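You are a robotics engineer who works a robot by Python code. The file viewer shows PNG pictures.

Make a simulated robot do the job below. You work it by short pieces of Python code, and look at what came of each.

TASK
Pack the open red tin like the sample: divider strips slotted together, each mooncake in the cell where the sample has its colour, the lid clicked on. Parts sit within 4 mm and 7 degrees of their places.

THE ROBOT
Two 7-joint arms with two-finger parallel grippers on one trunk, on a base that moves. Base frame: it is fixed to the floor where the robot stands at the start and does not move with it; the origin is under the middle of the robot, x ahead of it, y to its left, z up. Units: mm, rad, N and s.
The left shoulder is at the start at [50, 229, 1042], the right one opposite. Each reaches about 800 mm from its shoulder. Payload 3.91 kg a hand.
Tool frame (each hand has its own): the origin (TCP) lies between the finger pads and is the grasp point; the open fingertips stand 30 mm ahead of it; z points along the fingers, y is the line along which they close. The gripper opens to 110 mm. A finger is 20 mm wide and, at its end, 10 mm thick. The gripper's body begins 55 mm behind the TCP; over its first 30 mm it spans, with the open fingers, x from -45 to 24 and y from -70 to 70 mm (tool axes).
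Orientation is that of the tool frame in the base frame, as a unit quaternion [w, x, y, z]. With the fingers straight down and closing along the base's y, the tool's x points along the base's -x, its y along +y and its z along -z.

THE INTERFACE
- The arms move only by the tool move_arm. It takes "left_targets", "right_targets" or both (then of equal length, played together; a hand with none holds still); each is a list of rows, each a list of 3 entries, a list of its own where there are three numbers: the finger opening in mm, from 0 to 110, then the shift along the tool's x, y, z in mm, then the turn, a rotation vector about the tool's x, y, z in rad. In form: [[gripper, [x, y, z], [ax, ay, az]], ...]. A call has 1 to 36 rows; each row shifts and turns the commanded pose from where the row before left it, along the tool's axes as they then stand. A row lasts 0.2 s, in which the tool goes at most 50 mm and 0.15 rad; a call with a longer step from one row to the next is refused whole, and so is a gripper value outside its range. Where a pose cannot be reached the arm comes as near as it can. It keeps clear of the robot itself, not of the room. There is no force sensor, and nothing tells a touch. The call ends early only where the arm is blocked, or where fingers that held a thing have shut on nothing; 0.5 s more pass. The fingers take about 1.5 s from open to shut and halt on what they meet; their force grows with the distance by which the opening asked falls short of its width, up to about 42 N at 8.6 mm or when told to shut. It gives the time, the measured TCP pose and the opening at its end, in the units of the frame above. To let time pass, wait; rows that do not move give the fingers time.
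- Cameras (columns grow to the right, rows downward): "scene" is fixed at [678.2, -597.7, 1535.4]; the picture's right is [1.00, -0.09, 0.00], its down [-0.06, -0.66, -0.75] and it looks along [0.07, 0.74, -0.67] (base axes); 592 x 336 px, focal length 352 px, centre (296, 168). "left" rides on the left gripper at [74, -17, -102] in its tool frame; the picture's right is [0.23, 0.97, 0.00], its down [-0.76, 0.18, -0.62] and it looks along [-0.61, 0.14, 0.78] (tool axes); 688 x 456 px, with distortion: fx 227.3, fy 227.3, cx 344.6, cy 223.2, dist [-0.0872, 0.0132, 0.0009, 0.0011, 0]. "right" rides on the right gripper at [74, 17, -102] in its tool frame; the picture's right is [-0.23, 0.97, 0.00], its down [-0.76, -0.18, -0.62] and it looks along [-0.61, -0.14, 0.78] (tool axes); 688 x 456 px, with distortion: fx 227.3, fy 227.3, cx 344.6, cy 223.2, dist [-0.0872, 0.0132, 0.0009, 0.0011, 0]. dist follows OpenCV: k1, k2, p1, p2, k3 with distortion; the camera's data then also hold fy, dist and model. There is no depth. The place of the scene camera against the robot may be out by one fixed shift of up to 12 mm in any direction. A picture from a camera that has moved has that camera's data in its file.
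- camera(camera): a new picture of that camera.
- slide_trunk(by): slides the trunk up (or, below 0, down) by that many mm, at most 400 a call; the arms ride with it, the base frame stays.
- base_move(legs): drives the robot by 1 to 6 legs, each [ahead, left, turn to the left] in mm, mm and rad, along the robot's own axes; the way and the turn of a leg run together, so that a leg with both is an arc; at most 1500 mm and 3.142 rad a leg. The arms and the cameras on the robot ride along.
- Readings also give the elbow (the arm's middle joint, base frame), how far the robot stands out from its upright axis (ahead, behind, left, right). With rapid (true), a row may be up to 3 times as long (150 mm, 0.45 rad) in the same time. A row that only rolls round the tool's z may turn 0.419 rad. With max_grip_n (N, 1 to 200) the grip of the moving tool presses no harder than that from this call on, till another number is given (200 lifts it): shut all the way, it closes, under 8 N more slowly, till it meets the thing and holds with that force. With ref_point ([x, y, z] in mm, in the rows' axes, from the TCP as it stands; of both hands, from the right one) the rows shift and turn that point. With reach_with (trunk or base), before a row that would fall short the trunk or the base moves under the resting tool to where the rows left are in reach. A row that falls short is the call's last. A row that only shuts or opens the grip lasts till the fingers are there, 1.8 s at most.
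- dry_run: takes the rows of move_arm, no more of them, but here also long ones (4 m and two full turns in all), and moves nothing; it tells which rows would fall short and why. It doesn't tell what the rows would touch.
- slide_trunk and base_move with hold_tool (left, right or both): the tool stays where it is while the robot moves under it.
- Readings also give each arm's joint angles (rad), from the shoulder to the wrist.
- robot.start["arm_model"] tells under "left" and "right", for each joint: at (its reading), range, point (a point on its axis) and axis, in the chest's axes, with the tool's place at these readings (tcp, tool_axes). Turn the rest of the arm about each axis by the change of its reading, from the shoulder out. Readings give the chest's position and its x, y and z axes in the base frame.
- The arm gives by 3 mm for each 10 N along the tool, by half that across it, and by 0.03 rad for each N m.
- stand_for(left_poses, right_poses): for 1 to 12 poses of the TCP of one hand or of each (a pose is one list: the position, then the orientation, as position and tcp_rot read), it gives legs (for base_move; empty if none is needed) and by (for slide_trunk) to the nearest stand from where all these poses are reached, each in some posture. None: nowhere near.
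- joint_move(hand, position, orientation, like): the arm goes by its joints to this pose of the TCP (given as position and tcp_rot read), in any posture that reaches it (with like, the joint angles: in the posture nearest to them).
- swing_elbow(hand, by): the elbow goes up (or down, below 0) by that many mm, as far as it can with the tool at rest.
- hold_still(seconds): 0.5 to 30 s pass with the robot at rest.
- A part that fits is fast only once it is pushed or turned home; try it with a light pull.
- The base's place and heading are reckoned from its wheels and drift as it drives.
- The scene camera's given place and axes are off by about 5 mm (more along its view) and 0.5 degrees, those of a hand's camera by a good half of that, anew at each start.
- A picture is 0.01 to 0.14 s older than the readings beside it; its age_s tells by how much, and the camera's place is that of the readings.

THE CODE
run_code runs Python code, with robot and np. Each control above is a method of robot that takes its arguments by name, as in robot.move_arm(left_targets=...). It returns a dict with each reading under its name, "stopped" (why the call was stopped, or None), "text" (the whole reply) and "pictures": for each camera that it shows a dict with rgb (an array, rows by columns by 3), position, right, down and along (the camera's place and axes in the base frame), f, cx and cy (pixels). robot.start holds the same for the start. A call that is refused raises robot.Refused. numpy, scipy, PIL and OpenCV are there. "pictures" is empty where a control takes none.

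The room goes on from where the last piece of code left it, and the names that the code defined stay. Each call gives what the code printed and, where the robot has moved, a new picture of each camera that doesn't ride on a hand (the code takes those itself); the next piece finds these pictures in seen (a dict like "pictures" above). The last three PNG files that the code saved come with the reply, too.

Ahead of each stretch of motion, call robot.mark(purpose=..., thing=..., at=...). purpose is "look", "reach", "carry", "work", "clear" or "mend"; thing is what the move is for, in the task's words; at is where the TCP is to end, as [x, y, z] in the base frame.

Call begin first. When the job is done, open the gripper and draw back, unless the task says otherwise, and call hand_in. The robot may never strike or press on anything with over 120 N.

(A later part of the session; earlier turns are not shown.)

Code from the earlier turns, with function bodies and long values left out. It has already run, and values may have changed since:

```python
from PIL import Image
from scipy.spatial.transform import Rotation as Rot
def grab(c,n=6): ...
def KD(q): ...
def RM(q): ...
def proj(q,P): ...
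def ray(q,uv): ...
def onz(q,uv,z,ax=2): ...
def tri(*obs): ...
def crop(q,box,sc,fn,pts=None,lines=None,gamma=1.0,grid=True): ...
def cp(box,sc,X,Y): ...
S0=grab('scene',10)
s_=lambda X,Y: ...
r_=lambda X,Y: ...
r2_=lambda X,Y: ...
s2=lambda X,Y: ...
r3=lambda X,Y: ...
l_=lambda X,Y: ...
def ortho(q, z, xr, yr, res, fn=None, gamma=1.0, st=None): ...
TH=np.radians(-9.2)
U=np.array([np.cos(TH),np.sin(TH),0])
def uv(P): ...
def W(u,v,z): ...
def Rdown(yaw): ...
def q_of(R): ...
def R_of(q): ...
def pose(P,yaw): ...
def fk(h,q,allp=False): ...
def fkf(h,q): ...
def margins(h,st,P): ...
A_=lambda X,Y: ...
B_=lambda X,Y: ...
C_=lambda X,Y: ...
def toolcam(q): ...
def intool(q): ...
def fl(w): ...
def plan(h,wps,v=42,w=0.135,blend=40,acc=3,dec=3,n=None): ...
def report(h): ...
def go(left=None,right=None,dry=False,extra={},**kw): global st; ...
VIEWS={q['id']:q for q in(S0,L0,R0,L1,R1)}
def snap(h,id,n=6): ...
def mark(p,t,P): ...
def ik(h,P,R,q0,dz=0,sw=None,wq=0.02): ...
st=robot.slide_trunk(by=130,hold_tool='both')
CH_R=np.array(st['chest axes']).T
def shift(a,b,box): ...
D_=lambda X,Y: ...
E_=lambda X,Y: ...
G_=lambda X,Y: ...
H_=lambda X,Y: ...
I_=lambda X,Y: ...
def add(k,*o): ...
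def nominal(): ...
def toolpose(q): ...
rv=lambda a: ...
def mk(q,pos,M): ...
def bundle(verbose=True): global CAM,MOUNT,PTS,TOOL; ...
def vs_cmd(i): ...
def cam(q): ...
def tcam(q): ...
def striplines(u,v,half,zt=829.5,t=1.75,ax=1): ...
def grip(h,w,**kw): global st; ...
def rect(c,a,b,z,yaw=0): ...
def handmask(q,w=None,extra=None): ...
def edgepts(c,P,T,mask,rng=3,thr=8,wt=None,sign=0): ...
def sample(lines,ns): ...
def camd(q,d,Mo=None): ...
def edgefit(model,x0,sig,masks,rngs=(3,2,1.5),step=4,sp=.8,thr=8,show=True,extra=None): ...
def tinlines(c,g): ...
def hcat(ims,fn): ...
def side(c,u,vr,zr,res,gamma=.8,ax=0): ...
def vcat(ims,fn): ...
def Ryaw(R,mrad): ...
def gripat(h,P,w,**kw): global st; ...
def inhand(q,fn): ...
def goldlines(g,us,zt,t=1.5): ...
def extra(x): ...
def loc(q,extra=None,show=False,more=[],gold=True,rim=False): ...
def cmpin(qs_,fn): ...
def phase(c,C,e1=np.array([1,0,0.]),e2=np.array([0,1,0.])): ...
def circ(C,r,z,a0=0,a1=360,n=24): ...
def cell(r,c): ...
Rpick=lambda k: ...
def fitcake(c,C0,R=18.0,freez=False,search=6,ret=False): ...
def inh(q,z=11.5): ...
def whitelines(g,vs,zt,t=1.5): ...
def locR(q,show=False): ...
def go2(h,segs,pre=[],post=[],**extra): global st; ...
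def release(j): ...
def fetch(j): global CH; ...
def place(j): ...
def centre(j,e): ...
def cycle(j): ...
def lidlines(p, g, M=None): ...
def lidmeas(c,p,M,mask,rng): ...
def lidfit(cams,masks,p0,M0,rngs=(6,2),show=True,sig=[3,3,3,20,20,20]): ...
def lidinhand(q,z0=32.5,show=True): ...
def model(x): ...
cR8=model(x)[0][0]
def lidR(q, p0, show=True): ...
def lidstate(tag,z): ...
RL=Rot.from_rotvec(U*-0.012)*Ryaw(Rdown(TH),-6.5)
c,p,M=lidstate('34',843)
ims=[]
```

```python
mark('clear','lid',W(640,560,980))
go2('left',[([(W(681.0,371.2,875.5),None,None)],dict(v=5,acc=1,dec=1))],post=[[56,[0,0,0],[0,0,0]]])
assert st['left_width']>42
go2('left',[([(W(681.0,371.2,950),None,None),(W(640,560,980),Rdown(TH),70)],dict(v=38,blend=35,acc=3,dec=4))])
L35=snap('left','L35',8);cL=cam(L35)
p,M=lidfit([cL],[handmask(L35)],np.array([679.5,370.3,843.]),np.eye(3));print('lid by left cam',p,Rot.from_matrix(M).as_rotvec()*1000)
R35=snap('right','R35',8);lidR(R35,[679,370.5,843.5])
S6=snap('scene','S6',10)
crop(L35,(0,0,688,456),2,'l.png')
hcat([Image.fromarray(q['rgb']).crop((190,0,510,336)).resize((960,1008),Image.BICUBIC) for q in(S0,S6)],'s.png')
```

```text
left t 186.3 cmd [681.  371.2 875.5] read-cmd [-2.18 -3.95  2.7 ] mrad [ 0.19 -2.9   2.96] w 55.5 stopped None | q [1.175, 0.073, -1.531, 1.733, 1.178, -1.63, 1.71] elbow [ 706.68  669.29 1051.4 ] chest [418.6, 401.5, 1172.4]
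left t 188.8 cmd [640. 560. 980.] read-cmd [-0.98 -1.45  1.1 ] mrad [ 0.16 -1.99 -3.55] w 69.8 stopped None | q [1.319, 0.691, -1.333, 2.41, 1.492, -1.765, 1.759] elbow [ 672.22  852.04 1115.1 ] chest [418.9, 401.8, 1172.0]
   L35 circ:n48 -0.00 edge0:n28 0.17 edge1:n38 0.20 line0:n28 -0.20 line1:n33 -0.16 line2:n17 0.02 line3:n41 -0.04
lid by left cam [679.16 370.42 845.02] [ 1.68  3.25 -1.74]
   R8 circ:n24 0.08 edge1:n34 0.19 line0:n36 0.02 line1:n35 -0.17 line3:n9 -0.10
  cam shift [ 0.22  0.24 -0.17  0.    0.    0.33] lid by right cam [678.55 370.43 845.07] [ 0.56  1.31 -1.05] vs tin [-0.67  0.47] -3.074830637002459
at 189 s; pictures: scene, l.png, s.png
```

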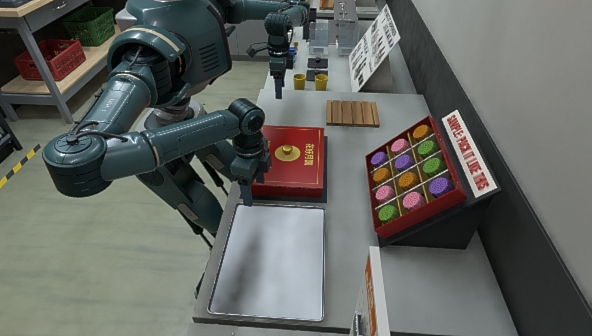

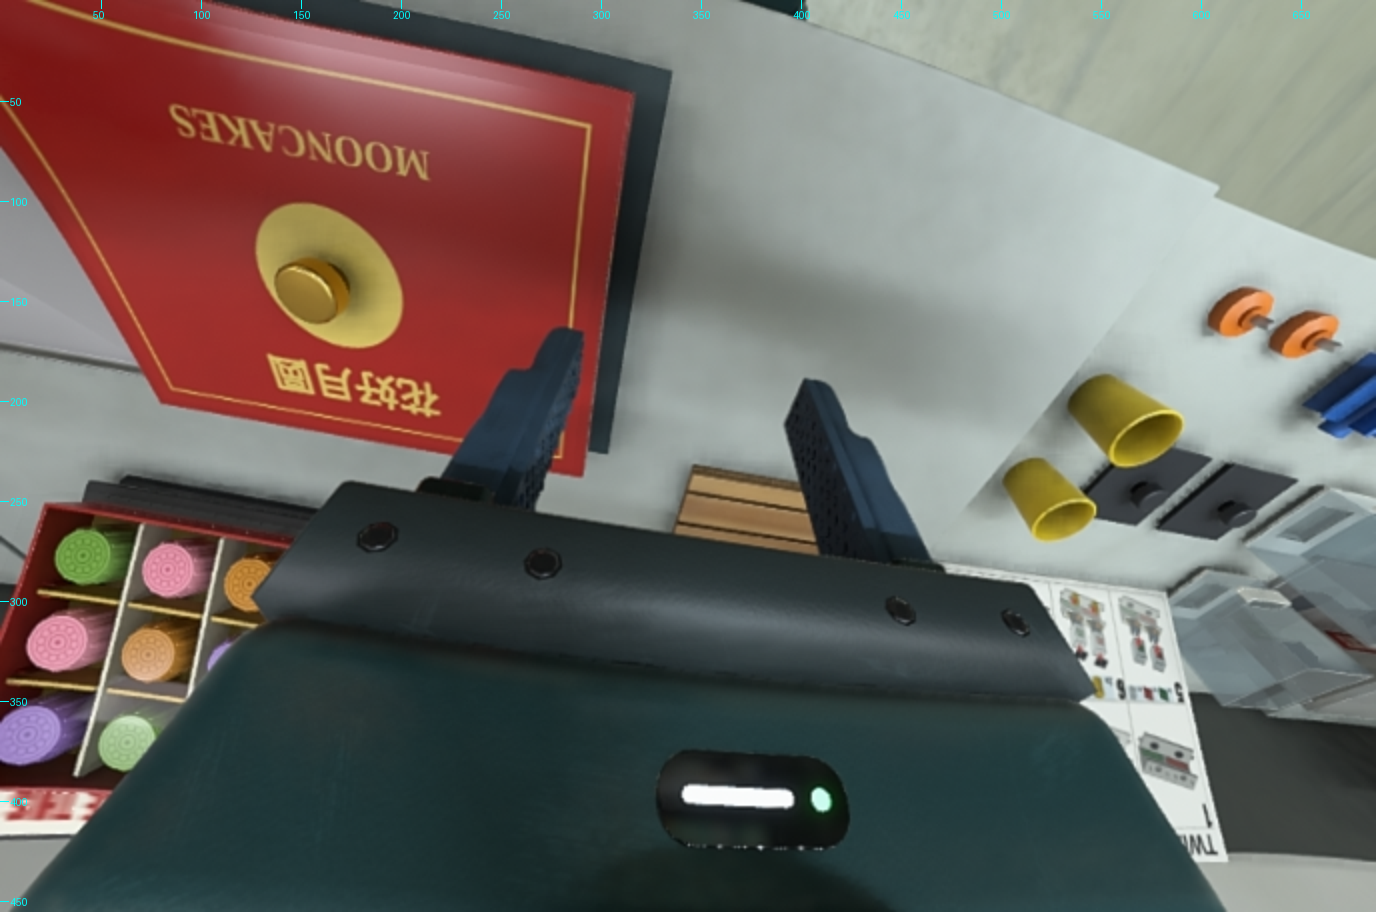

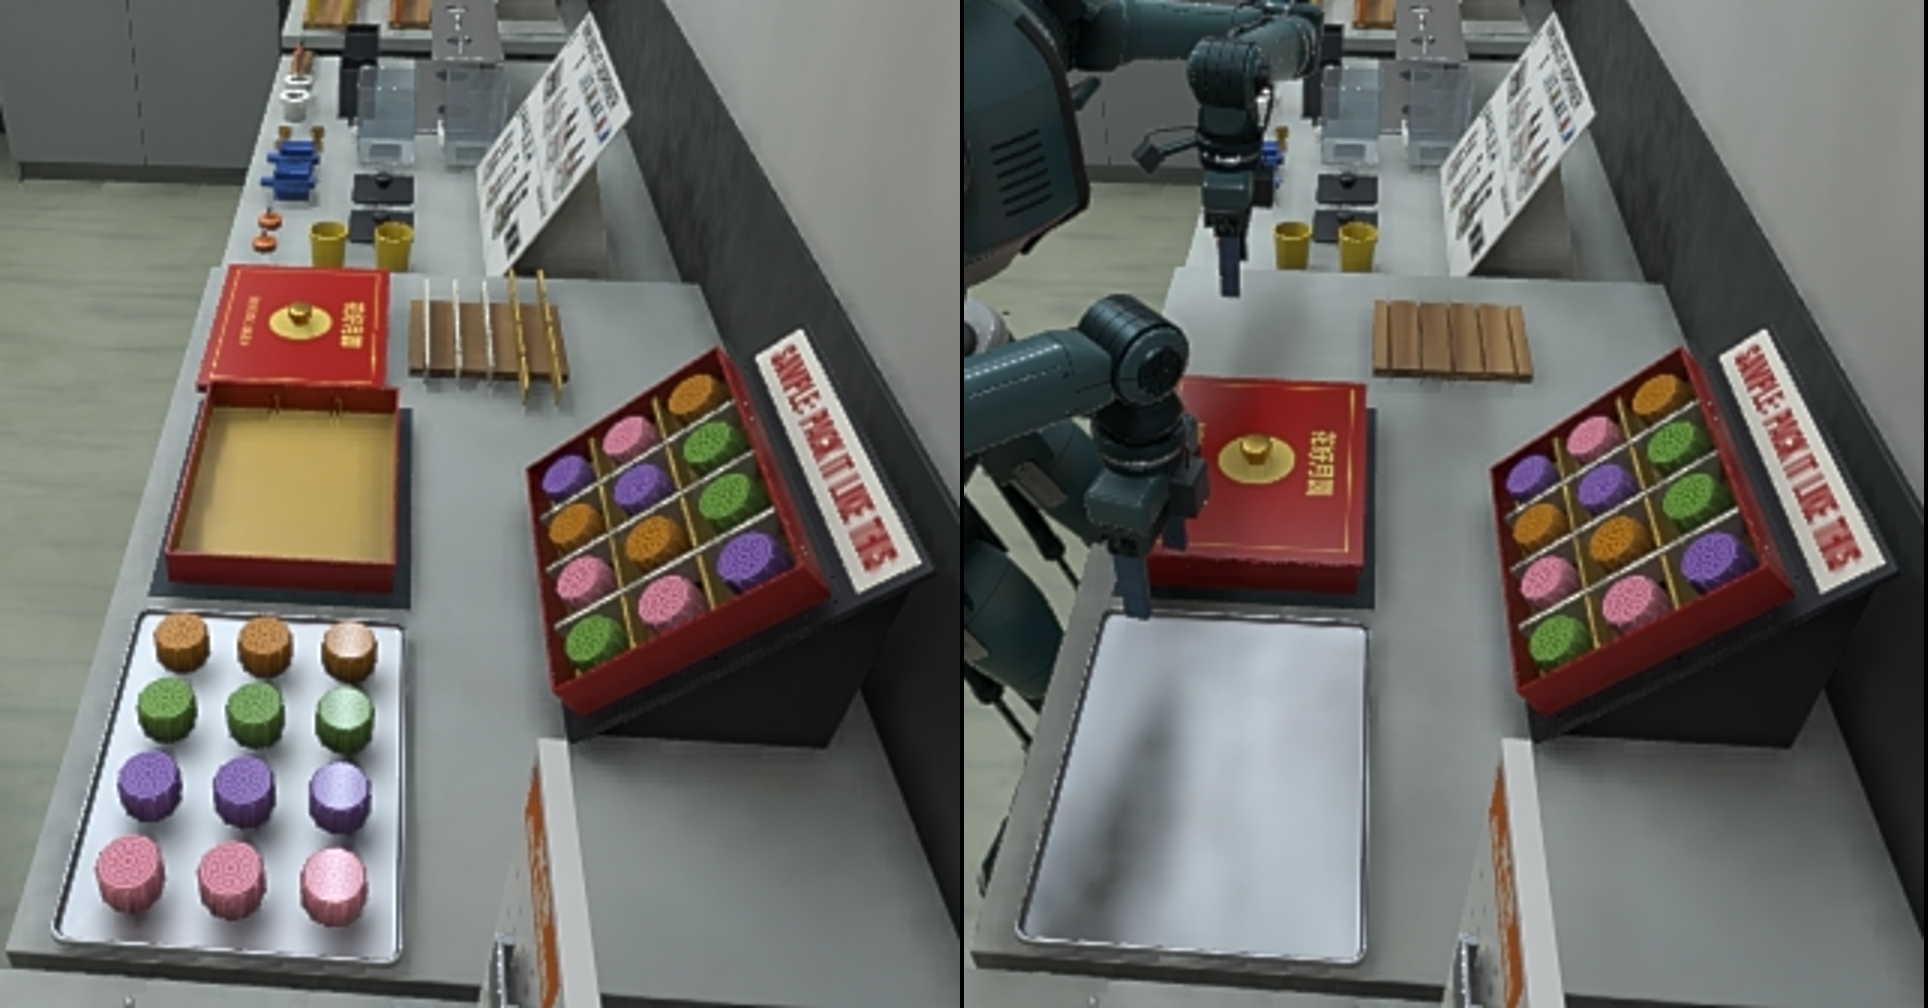

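```python
BX={'mat':(395,8,424,38),'tray':(350,25,392,60),'tin foot':(422,26,434,44),'sample':(562,260,590,275),'frame NR':(457,30,480,55),'frame FR':(480,205,505,226),'S':(555,25,590,55),'char':(552,155,600,192)}
for i in('R32','R34','R35'):
    print(i,{k:shift(VIEWS['R33'],VIEWS[i],b).round(2).tolist() for k,b in BX.items()})
for nm,P in(('frame NR',[583.5,239,843]),('frame FR',[775,239,843]),('S',onz(cR8,(572,40),843)),('char',onz(cR8,(576,173),843))):
    P=np.array(P);print(nm,'px per mm u,v,z',[(proj(cR8,P+d)-proj(cR8,P))[0] for d in np.eye(3)])
ims=[]
for i in('R33','R34','R35'):
    crop(VIEWS[i],(400,5,475,80),8,'r.png',gamma=.6);ims.append(Image.open('r.png').copy())
hcat(ims,'r.png')
for nm,q in(('hover',[1.187,0.073,-1.504,1.751,1.197,-1.672,1.717]),('press',[1.159,0.08,-1.52,1.735,1.164,-1.641,1.7]),('pull',[1.175,0.082,-1.532,1.742,1.176,-1.63,1.71]),('rel',[1.175,0.073,-1.531,1.733,1.178,-1.63,1.71])):
    print(nm,uv(CH_R@fkf('left',q)[0]+[420,402,1172]))
crop(VIEWS['Rpv0'],(200,30,580,280),4,'r2.png',gamma=.6)
crop(VIEWS['R7'],(150,0,480,200),5,'r3.png',gamma=.6)
```

```text
R32 {'mat': [0.4300000071525574, -1.1699999570846558], 'tray': [0.1899999976158142, -1.3300000429153442], 'tin foot': [1.690000057220459, -1.2000000476837158], 'sample': [0.7599999904632568, 0.029999999329447746], 'frame NR': [1.0, -1.100000023841858], 'frame FR': [0.9800000190734863, 0.41999998688697815], 'S': [2.809999942779541, -1.3300000429153442], 'char': [2.25, 0.46000000834465027]}
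Traceback (most recent call last):
  File "code62", line 4, in <module>
    print(i,{k:shift(VIEWS['R33'],VIEWS[i],b).round(2).tolist() for k,b in BX.items()})
               ~~~~~^^^^^^^^^^^^^^^^^^^^^^^^^
  File "code16", line 10, in shift
    return cv2.findTransformECC(g(a),g(b),np.eye(2,3,dtype=np.float32),cv2.MOTION_TRANSLATION)[1][:,2]
           ~~~~~~~~~~~~~~~~~~~~^^^^^^^^^^^^^^^^^^^^^^^^^^^^^^^^^^^^^^^^^^^^^^^^^^^^^^^^^^^^^^^
cv2.error: OpenCV(4.12.0) /io/opencv/modules/video/src/ecc.cpp:574: error: (-7:Iterations do not converge) NaN encountered. in function 'findTransformECC'
at 189 s; pictures: none, as the robot has not moved
```

```python
BX.pop('tin foot')
for i in('R32','R34','R35'):
    print(i,'  '.join('%s %s'%(k,shift(VIEWS['R33'],VIEWS[i],b)) for k,b in BX.items()))
for nm,P in(('frame NR',[583.5,239,843]),('frame FR',[775,239,843]),('S',onz(cR8,(572,40),843)),('char',onz(cR8,(576,173),843))):
    P=np.array(P);print(nm,'px per mm u,v,z',[(proj(cR8,P+d)-proj(cR8,P))[0] for d in np.eye(3)])
ims=[]
for i in('R33','R34','R35'):
    crop(VIEWS[i],(400,5,475,80),8,'r.png',gamma=.6);ims.append(Image.open('r.png').copy())
hcat(ims,'r.png')
for nm,q in(('hover',[1.187,0.073,-1.504,1.751,1.197,-1.672,1.717]),('press',[1.159,0.08,-1.52,1.735,1.164,-1.641,1.7]),('pull',[1.175,0.082,-1.532,1.742,1.176,-1.63,1.71]),('rel',[1.175,0.073,-1.531,1.733,1.178,-1.63,1.71])):
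    print(nm,uv(CH_R@fkf('left',q)[0]+[420,402,1172]))
crop(VIEWS['Rpv0'],(200,30,580,280),4,'r2.png',gamma=.6)
R36=snap('right','R36',8);lidR(R36,[679,370.5,843.5]);lidR(VIEWS['R34'],[679,370.5,845.5]);lidR(VIEWS['R33'],[679,370.5,845.5])
```

```text
R32 mat [ 0.43 -1.17]  tray [ 0.19 -1.33]  sample [0.76 0.03]  frame NR [ 1.  -1.1]  frame FR [0.98 0.42]  S [ 2.81 -1.33]  char [2.25 0.46]
R34 mat [ 0.52 -1.4 ]  tray [ 0.15 -1.61]  sample [ 0.69 -0.19]  frame NR [ 0.7  -1.69]  frame FR [ 0.49 -0.7 ]  S [ 0.81 -1.78]  char [ 0.74 -0.88]
R35 mat [ 0.45 -1.09]  tray [ 0.23 -1.27]  sample [ 0.76 -0.11]  frame NR [ 1.43 -2.31]  frame FR [ 0.96 -0.03]  S [ 2.5  -2.07]  char [ 1.65 -0.44]
frame NR px per mm u,v,z [array([0.23, 1.45]), array([ 1.3 , -0.59]), array([ 0.59, -0.04])]
frame FR px per mm u,v,z [array([0.05, 0.59]), array([ 0.83, -0.28]), array([0.4 , 0.51])]
S px per mm u,v,z [array([-0.15,  1.45]), array([ 1.36, -0.59]), array([ 1.06, -0.03])]
char px per mm u,v,z [array([-0.14,  0.76]), array([ 0.93, -0.33]), array([0.71, 0.42])]
hover [679.24 370.66 889.96]
press [680.96 370.4  874.63]
pull [680.3  370.7  876.27]
rel [679.81 367.79 876.56]
   R8 circ:n24 0.08 edge1:n34 0.18 line0:n36 0.02 line1:n35 -0.16 line3:n9 -0.09
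  cam shift [ 0.22  0.23 -0.1   0.02  0.01  0.33] lid by right cam [678.55 370.43 845.14] [ 0.59  1.28 -1.05] vs tin [-0.67  0.47] -3.074830637002459
   R8 circ:n25 0.08 edge1:n34 0.17 line0:n36 0.00 line1:n35 -0.16 line3:n9 -0.07
  cam shift [ 0.41  0.18 -0.07  0.01 -0.    0.47] lid by right cam [678.86 370.48 843.74] [1.08 0.14 0.35] vs tin [-0.36  0.52] -3.074830637002459
   R8 circ:n25 0.10 edge1:n34 0.19 line0:n36 -0.01 line1:n35 -0.15 line3:n10 -0.04
  cam shift [-0.49  0.7  -0.04  0.14  0.08 -0.17] lid by right cam [679.13 370.44 843.77] [ 2.13  1.86 -0.26] vs tin [-0.09  0.48] -3.074830637002459
at 189 s; pictures: r.png, r2.png
```

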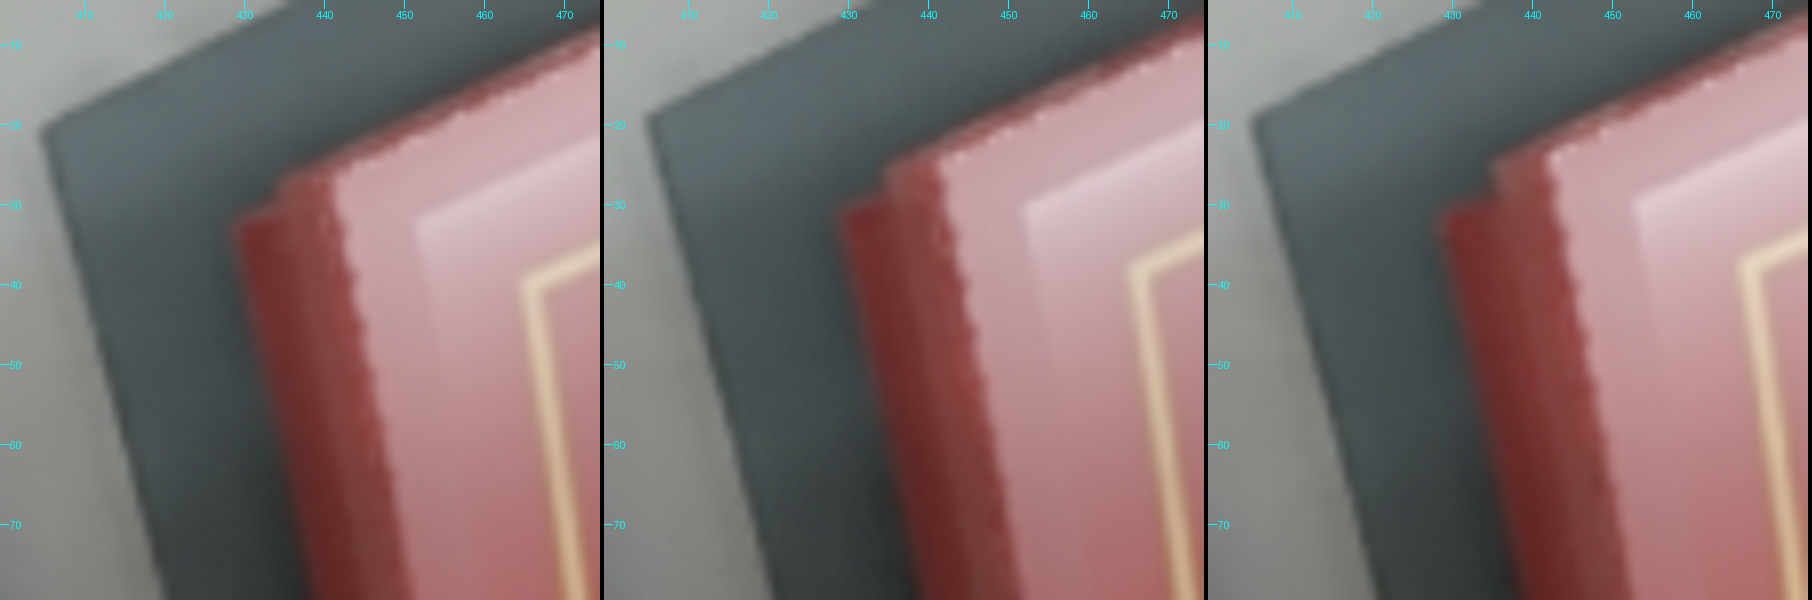

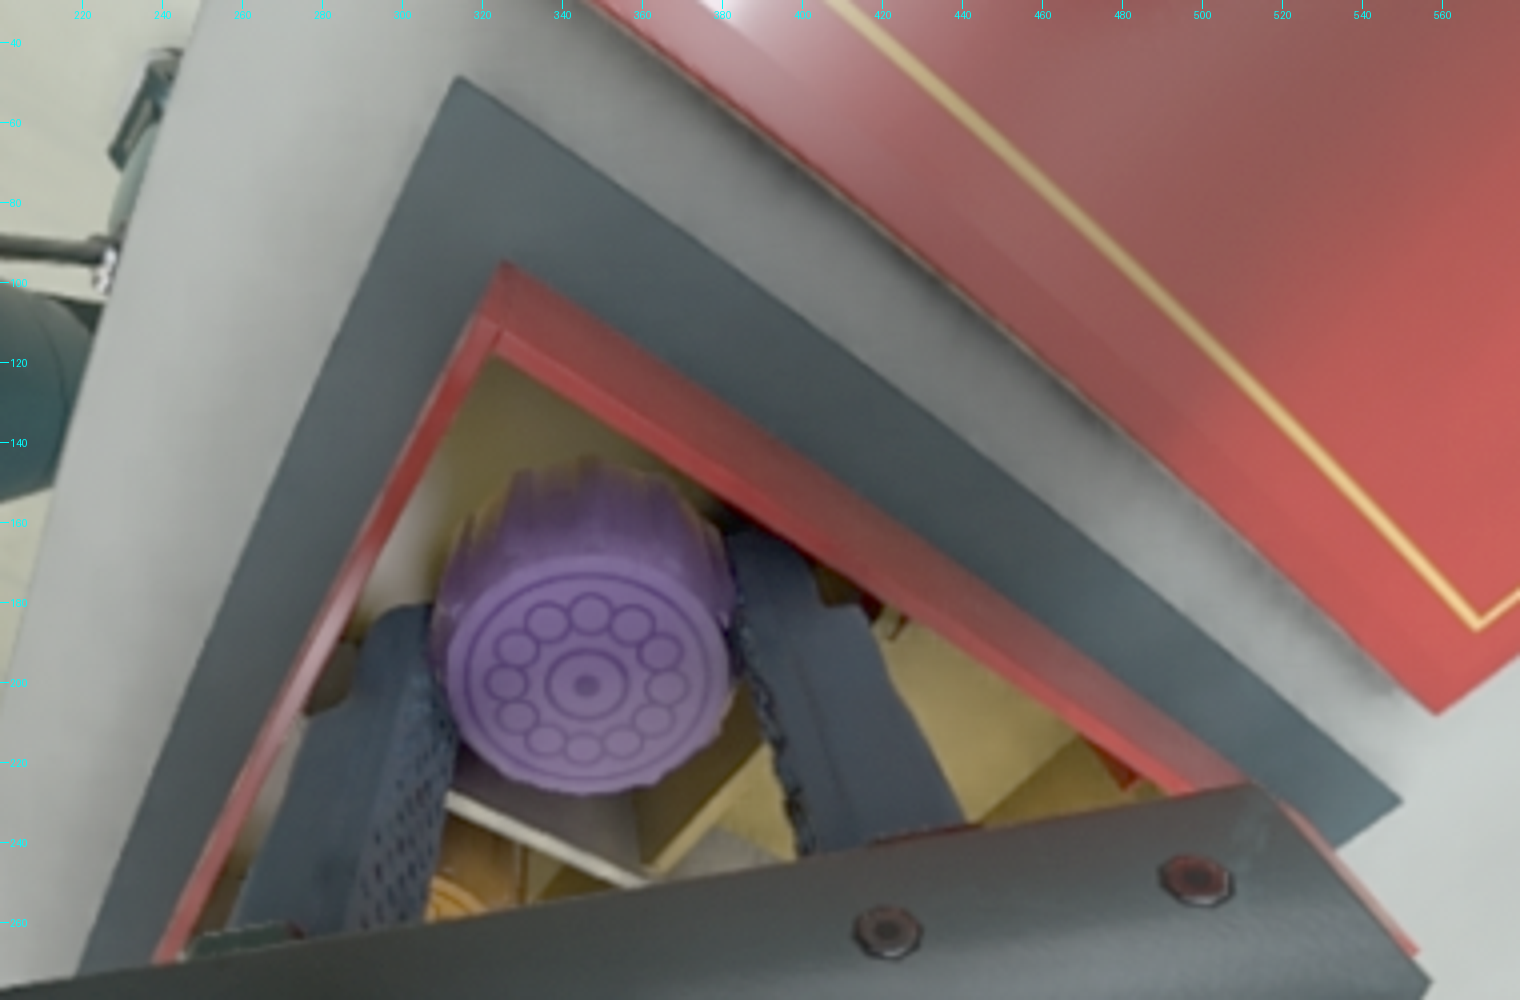

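```python
mark('mend','lid',W(679.2,370.4,878))
RL=Ryaw(Rdown(TH),-3)
go2('left',[([(W(680.8,371.0,945),RL,48),(W(680.8,371.0,877.5),None,48)],dict(v=38,blend=35,acc=3,dec=4))])
L37=snap('left','L37',8);lp,lM=lidinhand(L37);P,Rt=toolpose(L37);print('lid by left arm',P+Rt@lp,Rot.from_matrix(Rt@lM).as_rotvec()*1000)
c,p,M=lidR(snap('right','R37',8),[679,370.5,845])
```

```text
left t 191.2 cmd [680.8 371.  877.5] read-cmd [-1.46  0.49  0.1 ] mrad [-0.    0.    1.44] w 48.6 stopped None | q [1.216, 0.079, -1.569, 1.738, 1.22, -1.602, 1.728] elbow [ 709.83  671.12 1063.4 ] chest [419.3, 402.0, 1172.0]
   L37 circ:n26 0.10 edge0:n27 -0.01 edge2:n34 0.30 edge3:n17 -0.28 line0:n28 -0.13 line2:n30 -0.12 line3:n24 0.13
  lid in hand [-0.9  -0.49 33.04] mrad [ 0.35 -0.68  1.28]
lid by left arm [679.89 370.18 844.51] [-0.19  0.56 -0.71]
   R8 circ:n24 0.07 edge1:n34 0.19 line0:n36 -0.00 line1:n35 -0.18 line3:n9 -0.08
  cam shift [ 0.27  0.22 -0.03  0.03  0.04  0.54] lid by right cam [678.54 370.46 845.13] [ 1.19  0.85 -0.81] vs tin [-0.68  0.5 ] -3.074830637002459
at 191 s; pictures: scene
```

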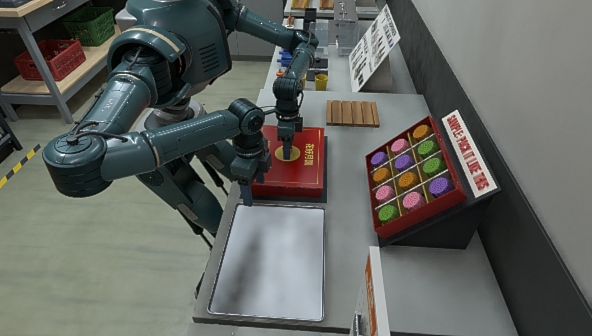

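```python
go2('left',[([(W(681.2,370.5,877.5),None,40)],dict(acc=1,dec=1))],post=[[0,[0,0,0],[0,0,0]]])
c,p,M=lidstate('38',845)
go2('left',[([(W(681.2,370.5,881.0),None,None)],dict(v=1.5,acc=1,dec=2))])
c,p,M=lidstate('39',845)
ims=[]
for i in('R37','R38','R39'):
    crop(VIEWS[i],(400,5,475,80),8,'r.png',gamma=.6);ims.append(Image.open('r.png').copy())
hcat(ims,'r.png')
```

```text
left t 192.2 cmd [681.2 370.5 877.5] read-cmd [-1.77 -1.42 -0.9 ] mrad [ 0.16 -1.99  1.44] w 30.8 stopped None | q [1.218, 0.075, -1.569, 1.737, 1.22, -1.604, 1.73] elbow [ 706.59  669.89 1063.8 ] chest [419.2, 401.9, 1171.9]
  lid in hand [-0.93  0.26 33.08] mrad [-0.5   1.49  0.92]
  lid by left arm [681.05 369.97 844.19] [-0.03 -0.29 -1.78]
   R8 circ:n24 0.07 edge1:n34 0.17 line0:n36 0.00 line1:n35 -0.16 line3:n9 -0.07
  cam shift [0.16 0.11 0.1  0.04 0.05 0.4 ] lid by right cam [678.6  370.42 845.33] [ 1.29  0.92 -0.86] vs tin [-0.62  0.46] -3.074830637002459
left t 193.0 cmd [681.2 370.5 881. ] read-cmd [-1.67 -1.41 -4.4 ] mrad [-0.    0.    1.44] w 30.8 stopped None | q [1.218, 0.075, -1.569, 1.735, 1.222, -1.604, 1.728] elbow [ 709.13  667.97 1065.8 ] chest [419.4, 402.1, 1171.8]
  lid in hand [-0.96  0.27 33.08] mrad [-0.58 -0.74  0.93]
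  lid by left arm [680.2  369.93 844.37] [-0.93 -0.66 -0.78]
   R8 circ:n24 0.07 edge1:n34 0.19 line0:n36 0.00 line1:n35 -0.16 line3:n9 -0.08
  cam shift [ 0.2   0.28 -0.1   0.03  0.03  0.39] lid by right cam [678.57 370.4  845.13] [ 1.43  0.67 -1.11] vs tin [-0.65  0.44] -3.074830637002459
at 193 s; pictures: scene, r.png
```

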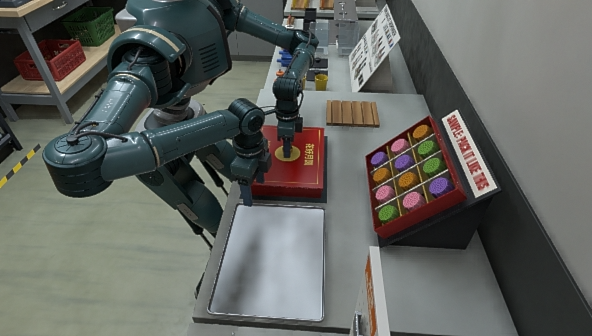

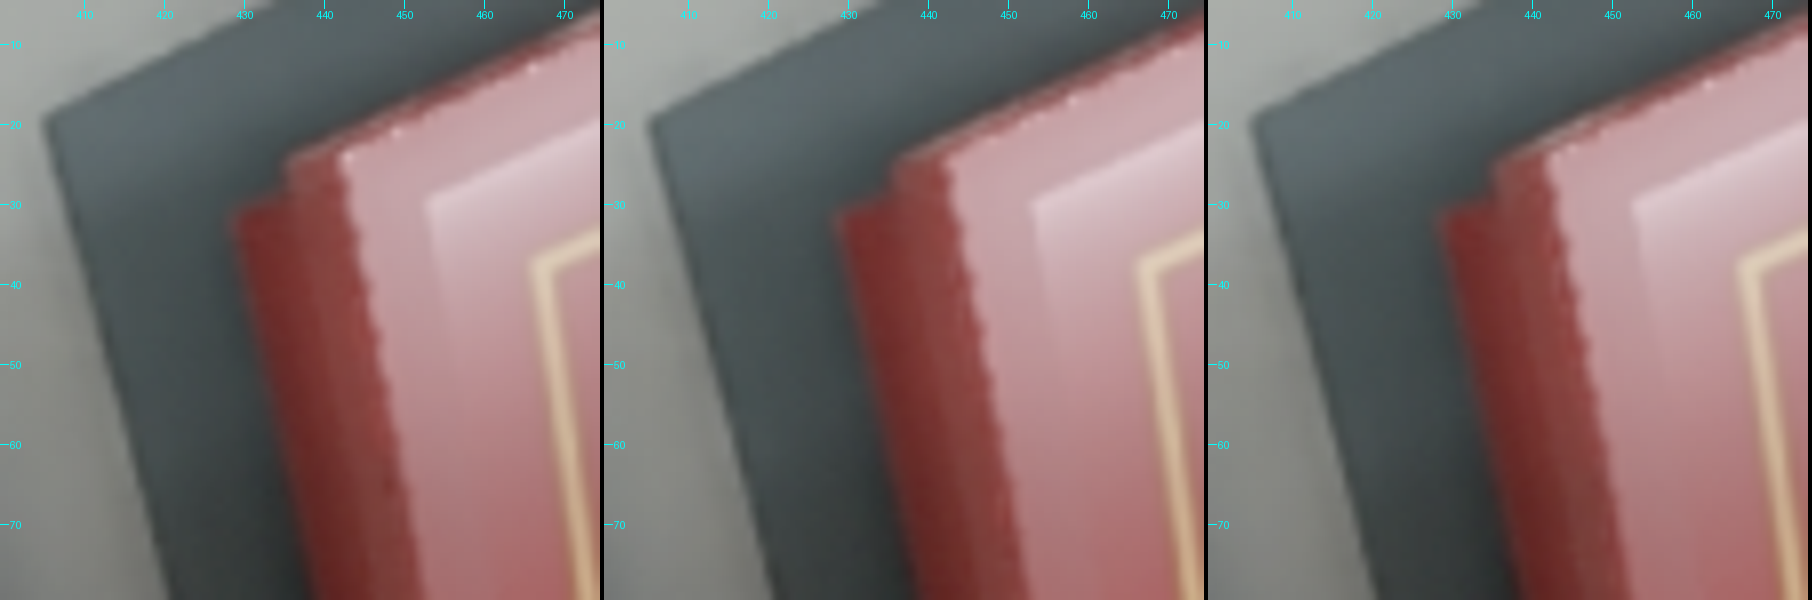

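```python
go2('left',[([(W(681.2,370.5,883.5),None,None)],dict(v=1.3,acc=1,dec=1))])
c,p,M=lidstate('40',845)
def tinfoot(i):
    c,_,_=lidR(VIEWS[i],[679,370.5,845],show=False)
    P,T,_=sample([([575,227.5,801],[740,227,801])],[30]);I,Q,n=edgepts(c,P,T,np.ones((456,688),np.uint8),rng=4,thr=3,wt=np.array([1,-1,0.]))
    X=onz(c,Q,801);print(i,'tin foot v (near, far half)',np.median(X[:12,1]).round(2),np.median(X[-12:,1]).round(2))
for i in('R9','R33','R34','R35','R39','R40'):tinfoot(i)
ims=[]
for i in('R38','R39','R40'):
    crop(VIEWS[i],(400,5,475,80),8,'r.png',gamma=.6);ims.append(Image.open('r.png').copy())
hcat(ims,'r.png')
```

```text
left t 193.8 cmd [681.2 370.5 883.5] read-cmd [-1.06 -0.8  -0.6 ] mrad [-0.16  1.99  1.44] w 30.8 stopped None | q [1.223, 0.072, -1.56, 1.735, 1.229, -1.611, 1.73] elbow [ 709.07  669.58 1065.9 ] chest [419.3, 401.9, 1172.0]
  lid in hand [-0.97  0.24 33.13] mrad [-0.16 -1.38  0.99]
  lid by left arm [680.99 369.19 849.54] [-0.05 -0.61 -0.13]
   R8 circ:n21 0.06 edge1:n32 0.18 line0:n36 0.02 line1:n33 -0.19 line3:n10 -0.06
  cam shift [ 0.27  0.15 -0.04  0.02  0.    0.32] lid by right cam [679.57 369.49 849.73] [ 1.77 -0.66  0.93] vs tin [ 0.35 -0.47] -3.074830637002459
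  cam shift [0.27 0.21 0.16 0.08 0.07 0.61] lid by right cam [682.24 380.43 837.66] [ -1.11 -11.14  -7.59] vs tin [ 3.02 10.47] -3.074830637002459
R9 tin foot v (near, far half) 227.45 227.52
  cam shift [-0.49  0.7  -0.04  0.14  0.08 -0.17] lid by right cam [679.13 370.44 843.77] [ 2.12  1.85 -0.27] vs tin [-0.09  0.49] -3.074830637002459
R33 tin foot v (near, far half) 227.35 227.25
  cam shift [ 0.41  0.18 -0.07  0.01 -0.    0.47] lid by right cam [678.86 370.48 843.73] [1.09 0.12 0.34] vs tin [-0.36  0.52] -3.074830637002459
R34 tin foot v (near, far half) 227.27 227.39
  cam shift [ 0.22  0.24 -0.17  0.    0.    0.33] lid by right cam [678.54 370.42 845.08] [ 0.56  1.37 -1.04] vs tin [-0.67  0.47] -3.074830637002459
R35 tin foot v (near, far half) 226.93 227.03
  cam shift [ 0.2   0.28 -0.1   0.03  0.03  0.39] lid by right cam [678.57 370.4  845.13] [ 1.44  0.65 -1.11] vs tin [-0.64  0.44] -3.074830637002459
R39 tin foot v (near, far half) 226.85 226.96
  cam shift [ 0.27  0.15 -0.04  0.02  0.    0.32] lid by right cam [679.58 369.51 849.69] [ 1.77 -0.85  0.87] vs tin [ 0.37 -0.45] -3.074830637002459
R40 tin foot v (near, far half) 226.85 226.98
at 194 s; pictures: scene, r.png
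```

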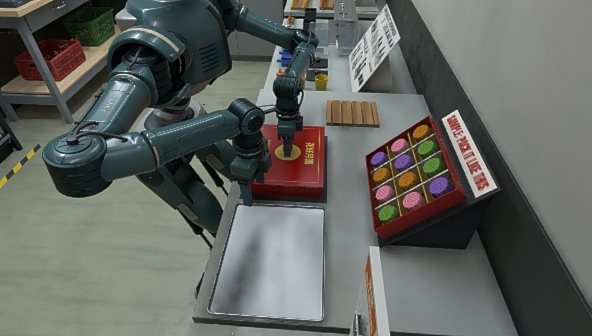

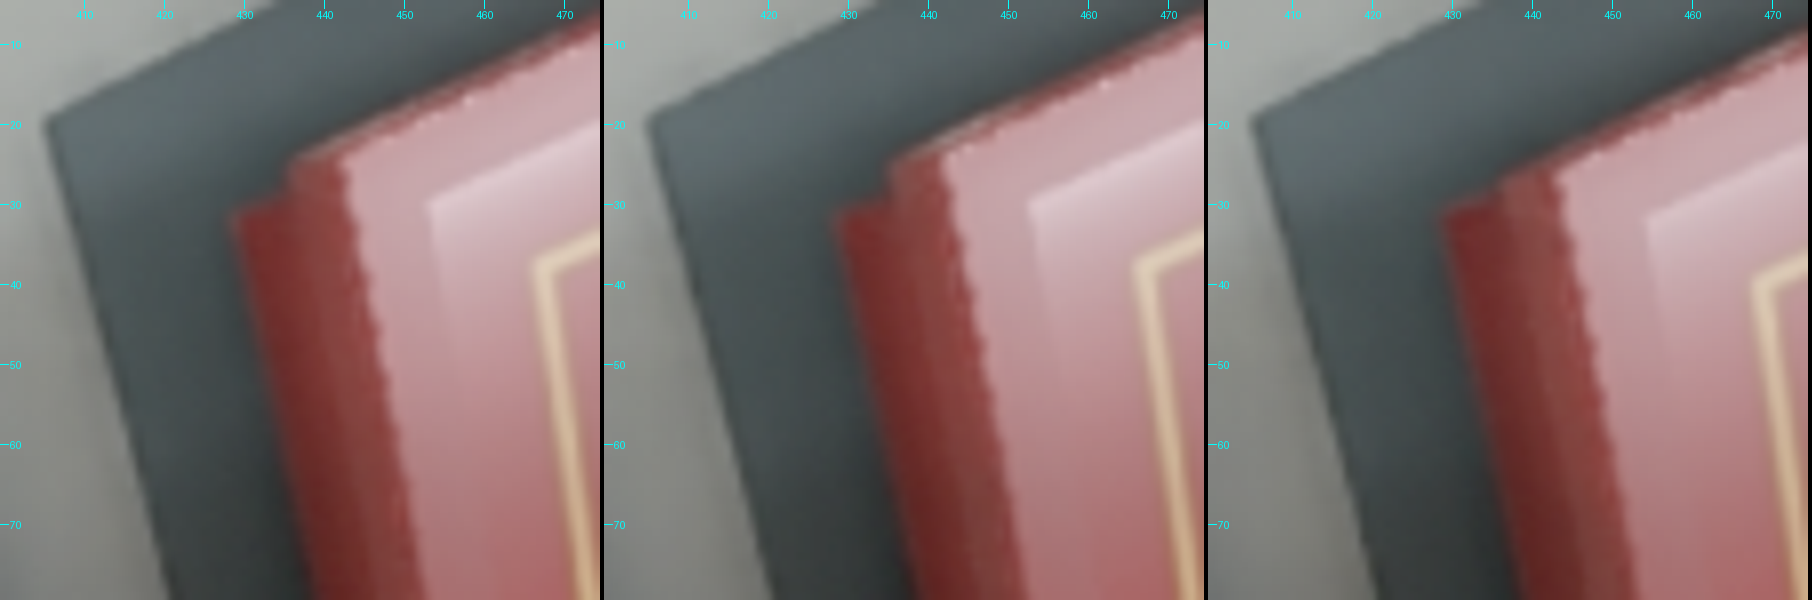

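```python
mark('mend','lid',W(679.2,370,876))
go2('left',[([(W(680.9,371.0,890.5),None,None)],dict(v=3.5,acc=1,dec=2))])
c,p,M=lidstate('41',856)
```

```text
left t 194.5 cmd [680.9 371.  890.5] read-cmd [-0.42  0.37 -1.7 ] mrad [ 0.16 -1.99  1.44] w 30.8 stopped None | q [1.234, 0.075, -1.548, 1.747, 1.239, -1.625, 1.733] elbow [ 707.27  667.57 1069.4 ] chest [419.5, 401.9, 1171.9]
  lid in hand [-0.97  0.25 33.14] mrad [-0.18 -1.46  0.98]
  lid by left arm [681.8  370.88 856.34] [-0.37 -2.1  -0.66]
   R8 circ:n14 0.03 edge1:n30 0.18 line0:n34 0.02 line1:n31 -0.19 line3:n9 -0.04
  cam shift [ 0.29  0.21 -0.09  0.01  0.02  0.48] lid by right cam [679.49 370.24 857.59] [ 2.1  -0.85 -0.9 ] vs tin [0.27 0.28] -3.074830637002459
at 195 s; pictures: scene
```

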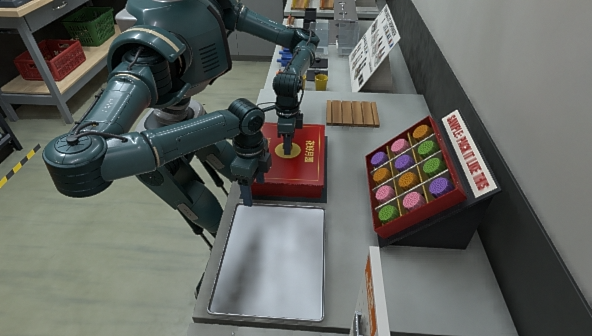

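```python
go2('left',[([(W(680.4,371.1,889),None,None),(W(680.4,371.1,880.5),None,None)],dict(v=3,blend=1,acc=2,dec=2))])
c,p,M=lidstate('42',847)
assert p[2]<849 and np.abs(Rot.from_matrix(M).as_rotvec()[:2]).max()<.009
mark('work','lid',W(679.2,370,876))
go2('left',[([(W(680.4,371.0,863.5),None,None)],dict(v=2.5,acc=1,dec=3))])
c,p,M=lidstate('43',843)
```

```text
left t 195.7 cmd [680.4 371.1 880.5] read-cmd [-0.72 -1.07 -1.3 ] mrad [ 0.16 -1.99  1.44] w 30.8 stopped None | q [1.23, 0.075, -1.578, 1.737, 1.232, -1.595, 1.733] elbow [ 712.17  667.95 1068.8 ] chest [421.2, 401.9, 1173.3]
  lid in hand [-0.97  0.24 33.13] mrad [-0.11 -1.52  0.98]
  lid by left arm [680.48 369.45 846.3 ] [-0.33 -2.5  -1.73]
   R8 circ:n23 0.08 edge1:n33 0.18 line0:n36 0.02 line1:n35 -0.17 line3:n9 -0.08
  cam shift [ 0.3   0.15 -0.03  0.02  0.03  0.48] lid by right cam [678.82 370.38 847.28] [ 1.36 -1.46 -0.22] vs tin [-0.39  0.42] -3.074830637002459
left t 197.5 cmd [680.4 371.  863.5] read-cmd [-1.46 -0.79 12.1 ] mrad [ 0.31 -3.99  1.44] w 30.8 stopped None | q [1.222, 0.072, -1.581, 1.728, 1.222, -1.592, 1.728] elbow [ 709.35  669.12 1065.  ] chest [418.8, 404.0, 1172.1]
  lid in hand [-0.9   0.28 33.07] mrad [-0.13  3.85  1.11]
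  lid by left arm [679.51 370.52 843.35] [-0.54  2.06 -1.82]
   R8 circ:n27 0.08 edge1:n34 0.21 line0:n36 -0.01 line1:n36 -0.16 line3:n10 -0.06
  cam shift [-0.59  0.74 -0.01  0.15  0.18  0.26] lid by right cam [678.77 370.11 843.79] [ 2.39  1.67 -2.13] vs tin [-0.44  0.15] -3.074830637002459
at 198 s; pictures: scene
```

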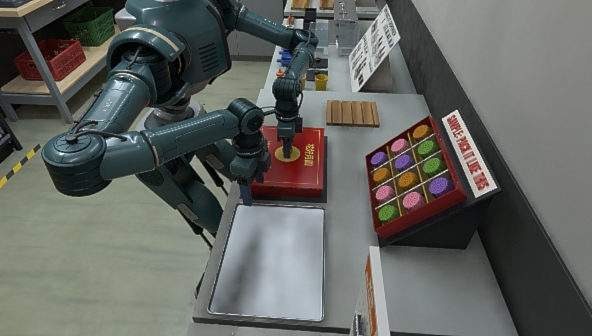

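```python
go2('left',[([(W(680.4,371.0,879.0),None,None)],dict(v=3,acc=1,dec=4))])
c,p,M=lidstate('44',843)
assert p[2]<844.3
go2('left',[([(W(680.4,371.0,875.0),None,None)],dict(v=1.5,acc=1,dec=2))])
c,p,M=lidstate('45',843)
```

```text
left t 199.0 cmd [680.4 371.  879. ] read-cmd [-1.46 -0.79 -3.4 ] mrad [ 0.16 -1.99  1.44] w 30.8 stopped None | q [1.222, 0.075, -1.578, 1.735, 1.222, -1.595, 1.731] elbow [ 709.35  669.12 1065.  ] chest [421.2, 401.6, 1171.4]
  lid in hand [-0.92  0.26 33.06] mrad [-0.11  1.91  1.1 ]
  lid by left arm [679.46 370.51 843.33] [-0.6   2.06 -1.83]
   R8 circ:n25 0.05 edge1:n34 0.22 line0:n36 -0.00 line1:n35 -0.15 line3:n9 -0.06
  cam shift [ 0.39  0.09 -0.04  0.    0.03  0.59] lid by right cam [678.62 370.21 843.68] [ 2.06 -0.28 -1.75] vs tin [-0.59  0.26] -3.074830637002459
left t 199.9 cmd [680.4 371.  875. ] read-cmd [-1.34 -0.87  0.6 ] mrad [-0.    0.    1.44] w 30.8 stopped None | q [1.22, 0.073, -1.578, 1.731, 1.222, -1.595, 1.73] elbow [ 709.35  669.12 1065.  ] chest [421.0, 401.8, 1171.7]
  lid in hand [-0.94  0.27 33.06] mrad [-0.13 -0.08  1.06]
  lid by left arm [680.27 369.78 842.73] [-0.18 -0.03 -1.53]
   R8 circ:n25 0.06 edge1:n34 0.21 line0:n36 0.00 line1:n35 -0.16 line3:n9 -0.05
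  cam shift [ 0.28  0.25 -0.23 -0.01 -0.    0.4 ] lid by right cam [678.64 370.19 843.52] [ 1.73  0.11 -1.85] vs tin [-0.58  0.23] -3.074830637002459
at 200 s; pictures: scene
```

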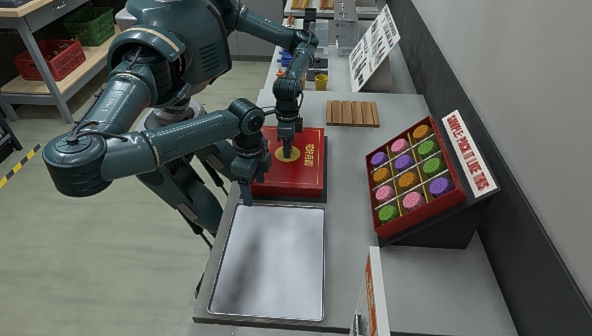

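```python
mark('clear','lid',W(640,560,980))
grip('left',54)
c,p,M=lidstate('46',843)
```

```text
left t 200.7 cmd [680.4 371.  875. ] read-cmd [-1.51 -1.1   0.6 ] mrad [ 0.16 -1.99 -0.55] w 53.7 stopped None | q [1.22, 0.073, -1.578, 1.731, 1.222, -1.595, 1.73] elbow [ 709.35  669.12 1065.  ] chest [420.9, 401.7, 1171.6]
  lid in hand [-1.    0.54 33.04] mrad [0.04 0.67 1.55]
  lid by left arm [680.3  369.79 842.77] [ 0.09 -0.74 -2.23]
   R8 circ:n24 0.08 edge1:n34 0.21 line0:n36 -0.00 line1:n35 -0.15 line3:n9 -0.06
  cam shift [ 0.18  0.2  -0.2  -0.02  0.02  0.37] lid by right cam [678.77 370.16 843.69] [ 1.75 -0.31 -2.18] vs tin [-0.45  0.21] -3.074830637002459
at 201 s; pictures: scene
```

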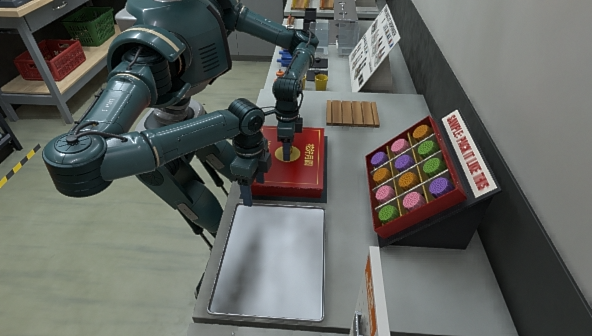

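```python
go2('left',[([(W(680.4,371.0,950),None,None),(W(640,560,980),Rdown(TH),70)],dict(v=38,blend=35,acc=3,dec=4))])
L47=snap('left','L47',8);cL=cam(L47)
p,M=lidfit([cL],[handmask(L47)],np.array([679.5,370.3,843.]),np.eye(3));print('lid by left cam',p,Rot.from_matrix(M).as_rotvec()*1000)
R47=snap('right','R47',8);lidR(R47,[679,370.5,843.5]);tinfoot('R47')
S7=snap('scene','S7',10)
crop(L47,(0,0,688,456),2,'l.png')
hcat([Image.fromarray(q['rgb']).crop((190,0,510,336)).resize((800,840),Image.BICUBIC) for q in(S0,S7)],'s.png')
```

```text
left t 203.1 cmd [640. 560. 980.] read-cmd [-2.39 -0.26 -0.5 ] mrad [-3.99 -0.32 -3.55] w 69.7 stopped None | q [1.386, 0.705, -1.401, 2.41, 1.511, -1.703, 1.761] elbow [ 673.55  854.48 1129.5 ] chest [420.3, 401.9, 1173.6]
   L47 circ:n48 0.01 edge0:n29 0.17 edge1:n38 0.21 line0:n29 -0.20 line1:n33 -0.18 line2:n17 -0.01 line3:n42 -0.05
lid by left cam [679.43 370.06 843.05] [ 2.01  1.95 -2.28]
   R8 circ:n24 0.10 edge1:n34 0.18 line0:n36 0.01 line1:n35 -0.17 line3:n9 -0.09
  cam shift [ 0.15  0.28 -0.26 -0.02  0.    0.27] lid by right cam [678.63 370.07 843.7 ] [ 0.23  0.95 -1.98] vs tin [-0.59  0.11] -3.074830637002459
  cam shift [ 0.15  0.28 -0.26 -0.02  0.    0.27] lid by right cam [678.62 370.06 843.71] [ 0.21  1.02 -1.97] vs tin [-0.59  0.1 ] -3.074830637002459
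R47 tin foot v (near, far half) 226.86 227.04
at 203 s; pictures: scene, l.png, s.png
```

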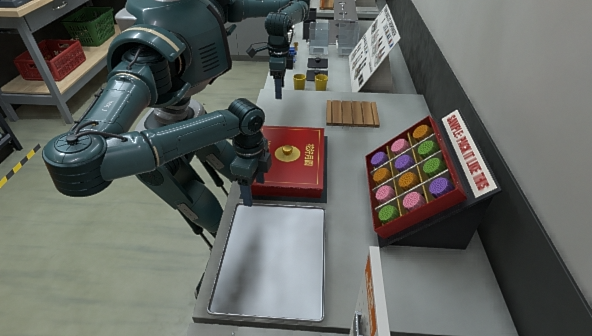

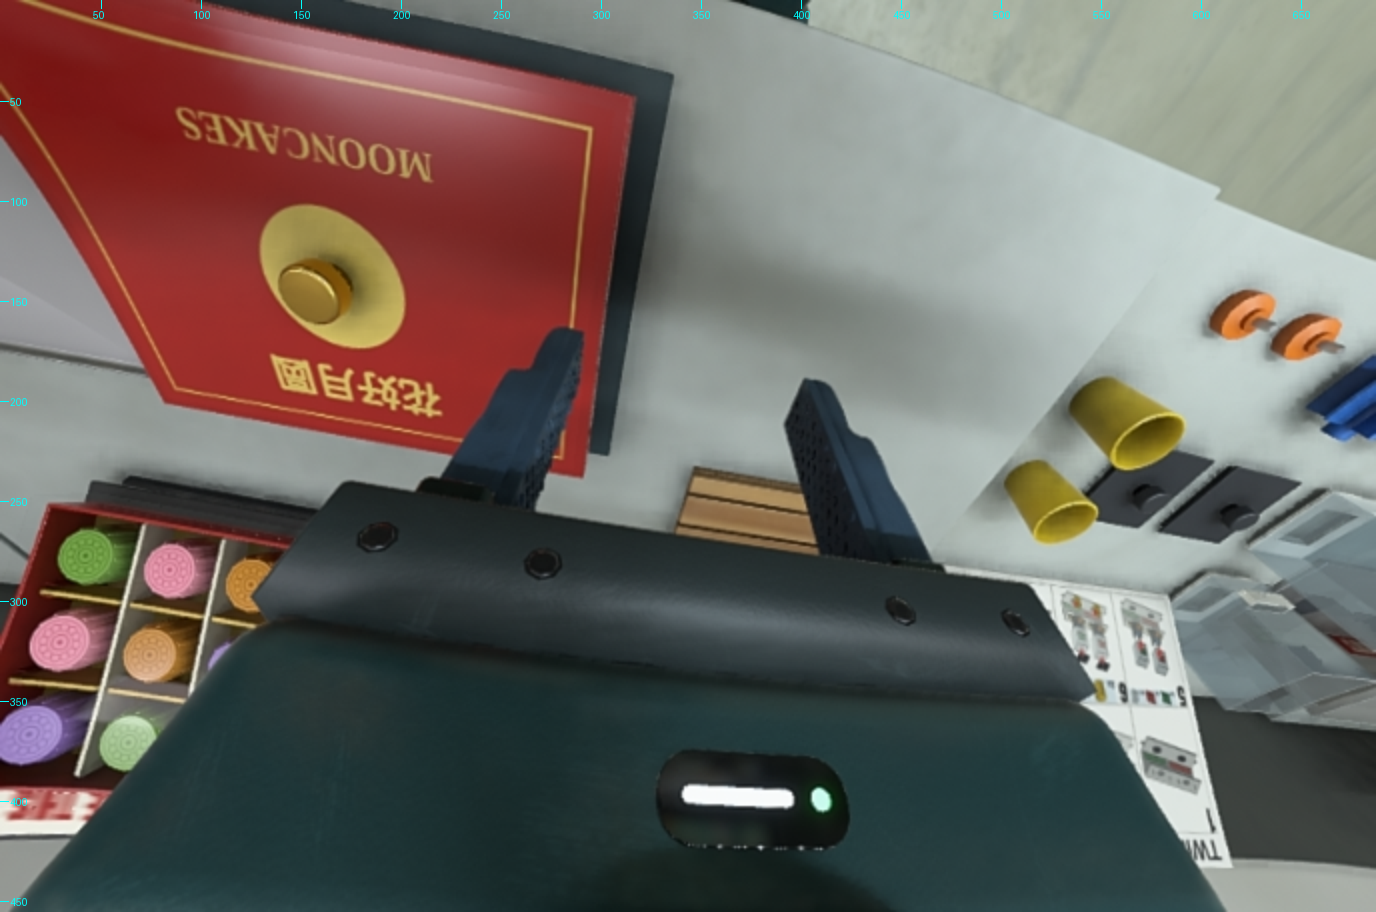

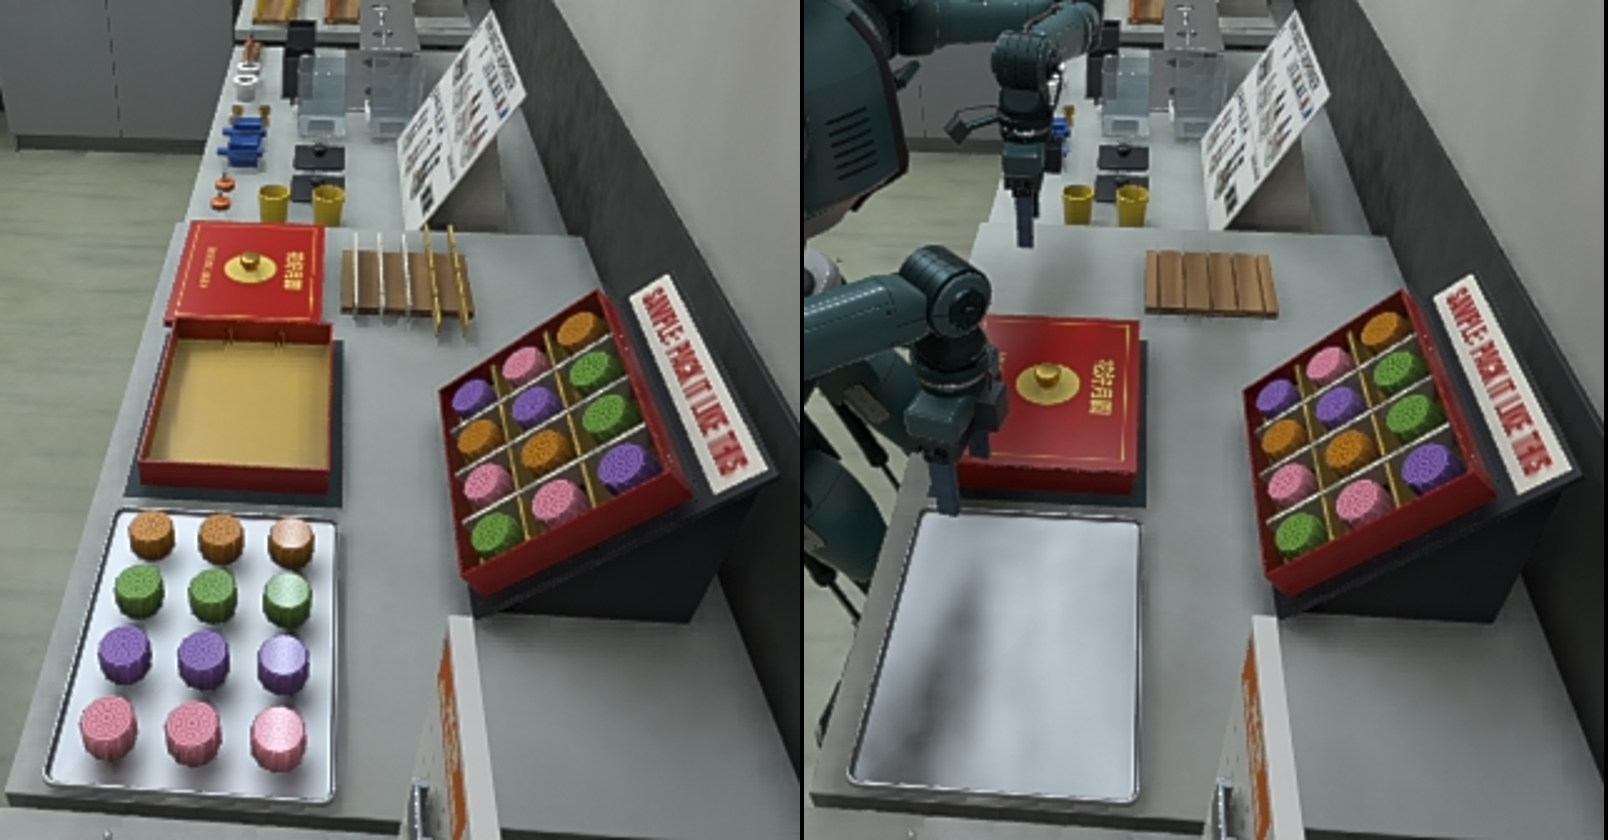

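Request:
hand_in()

```text
Handed in.
```

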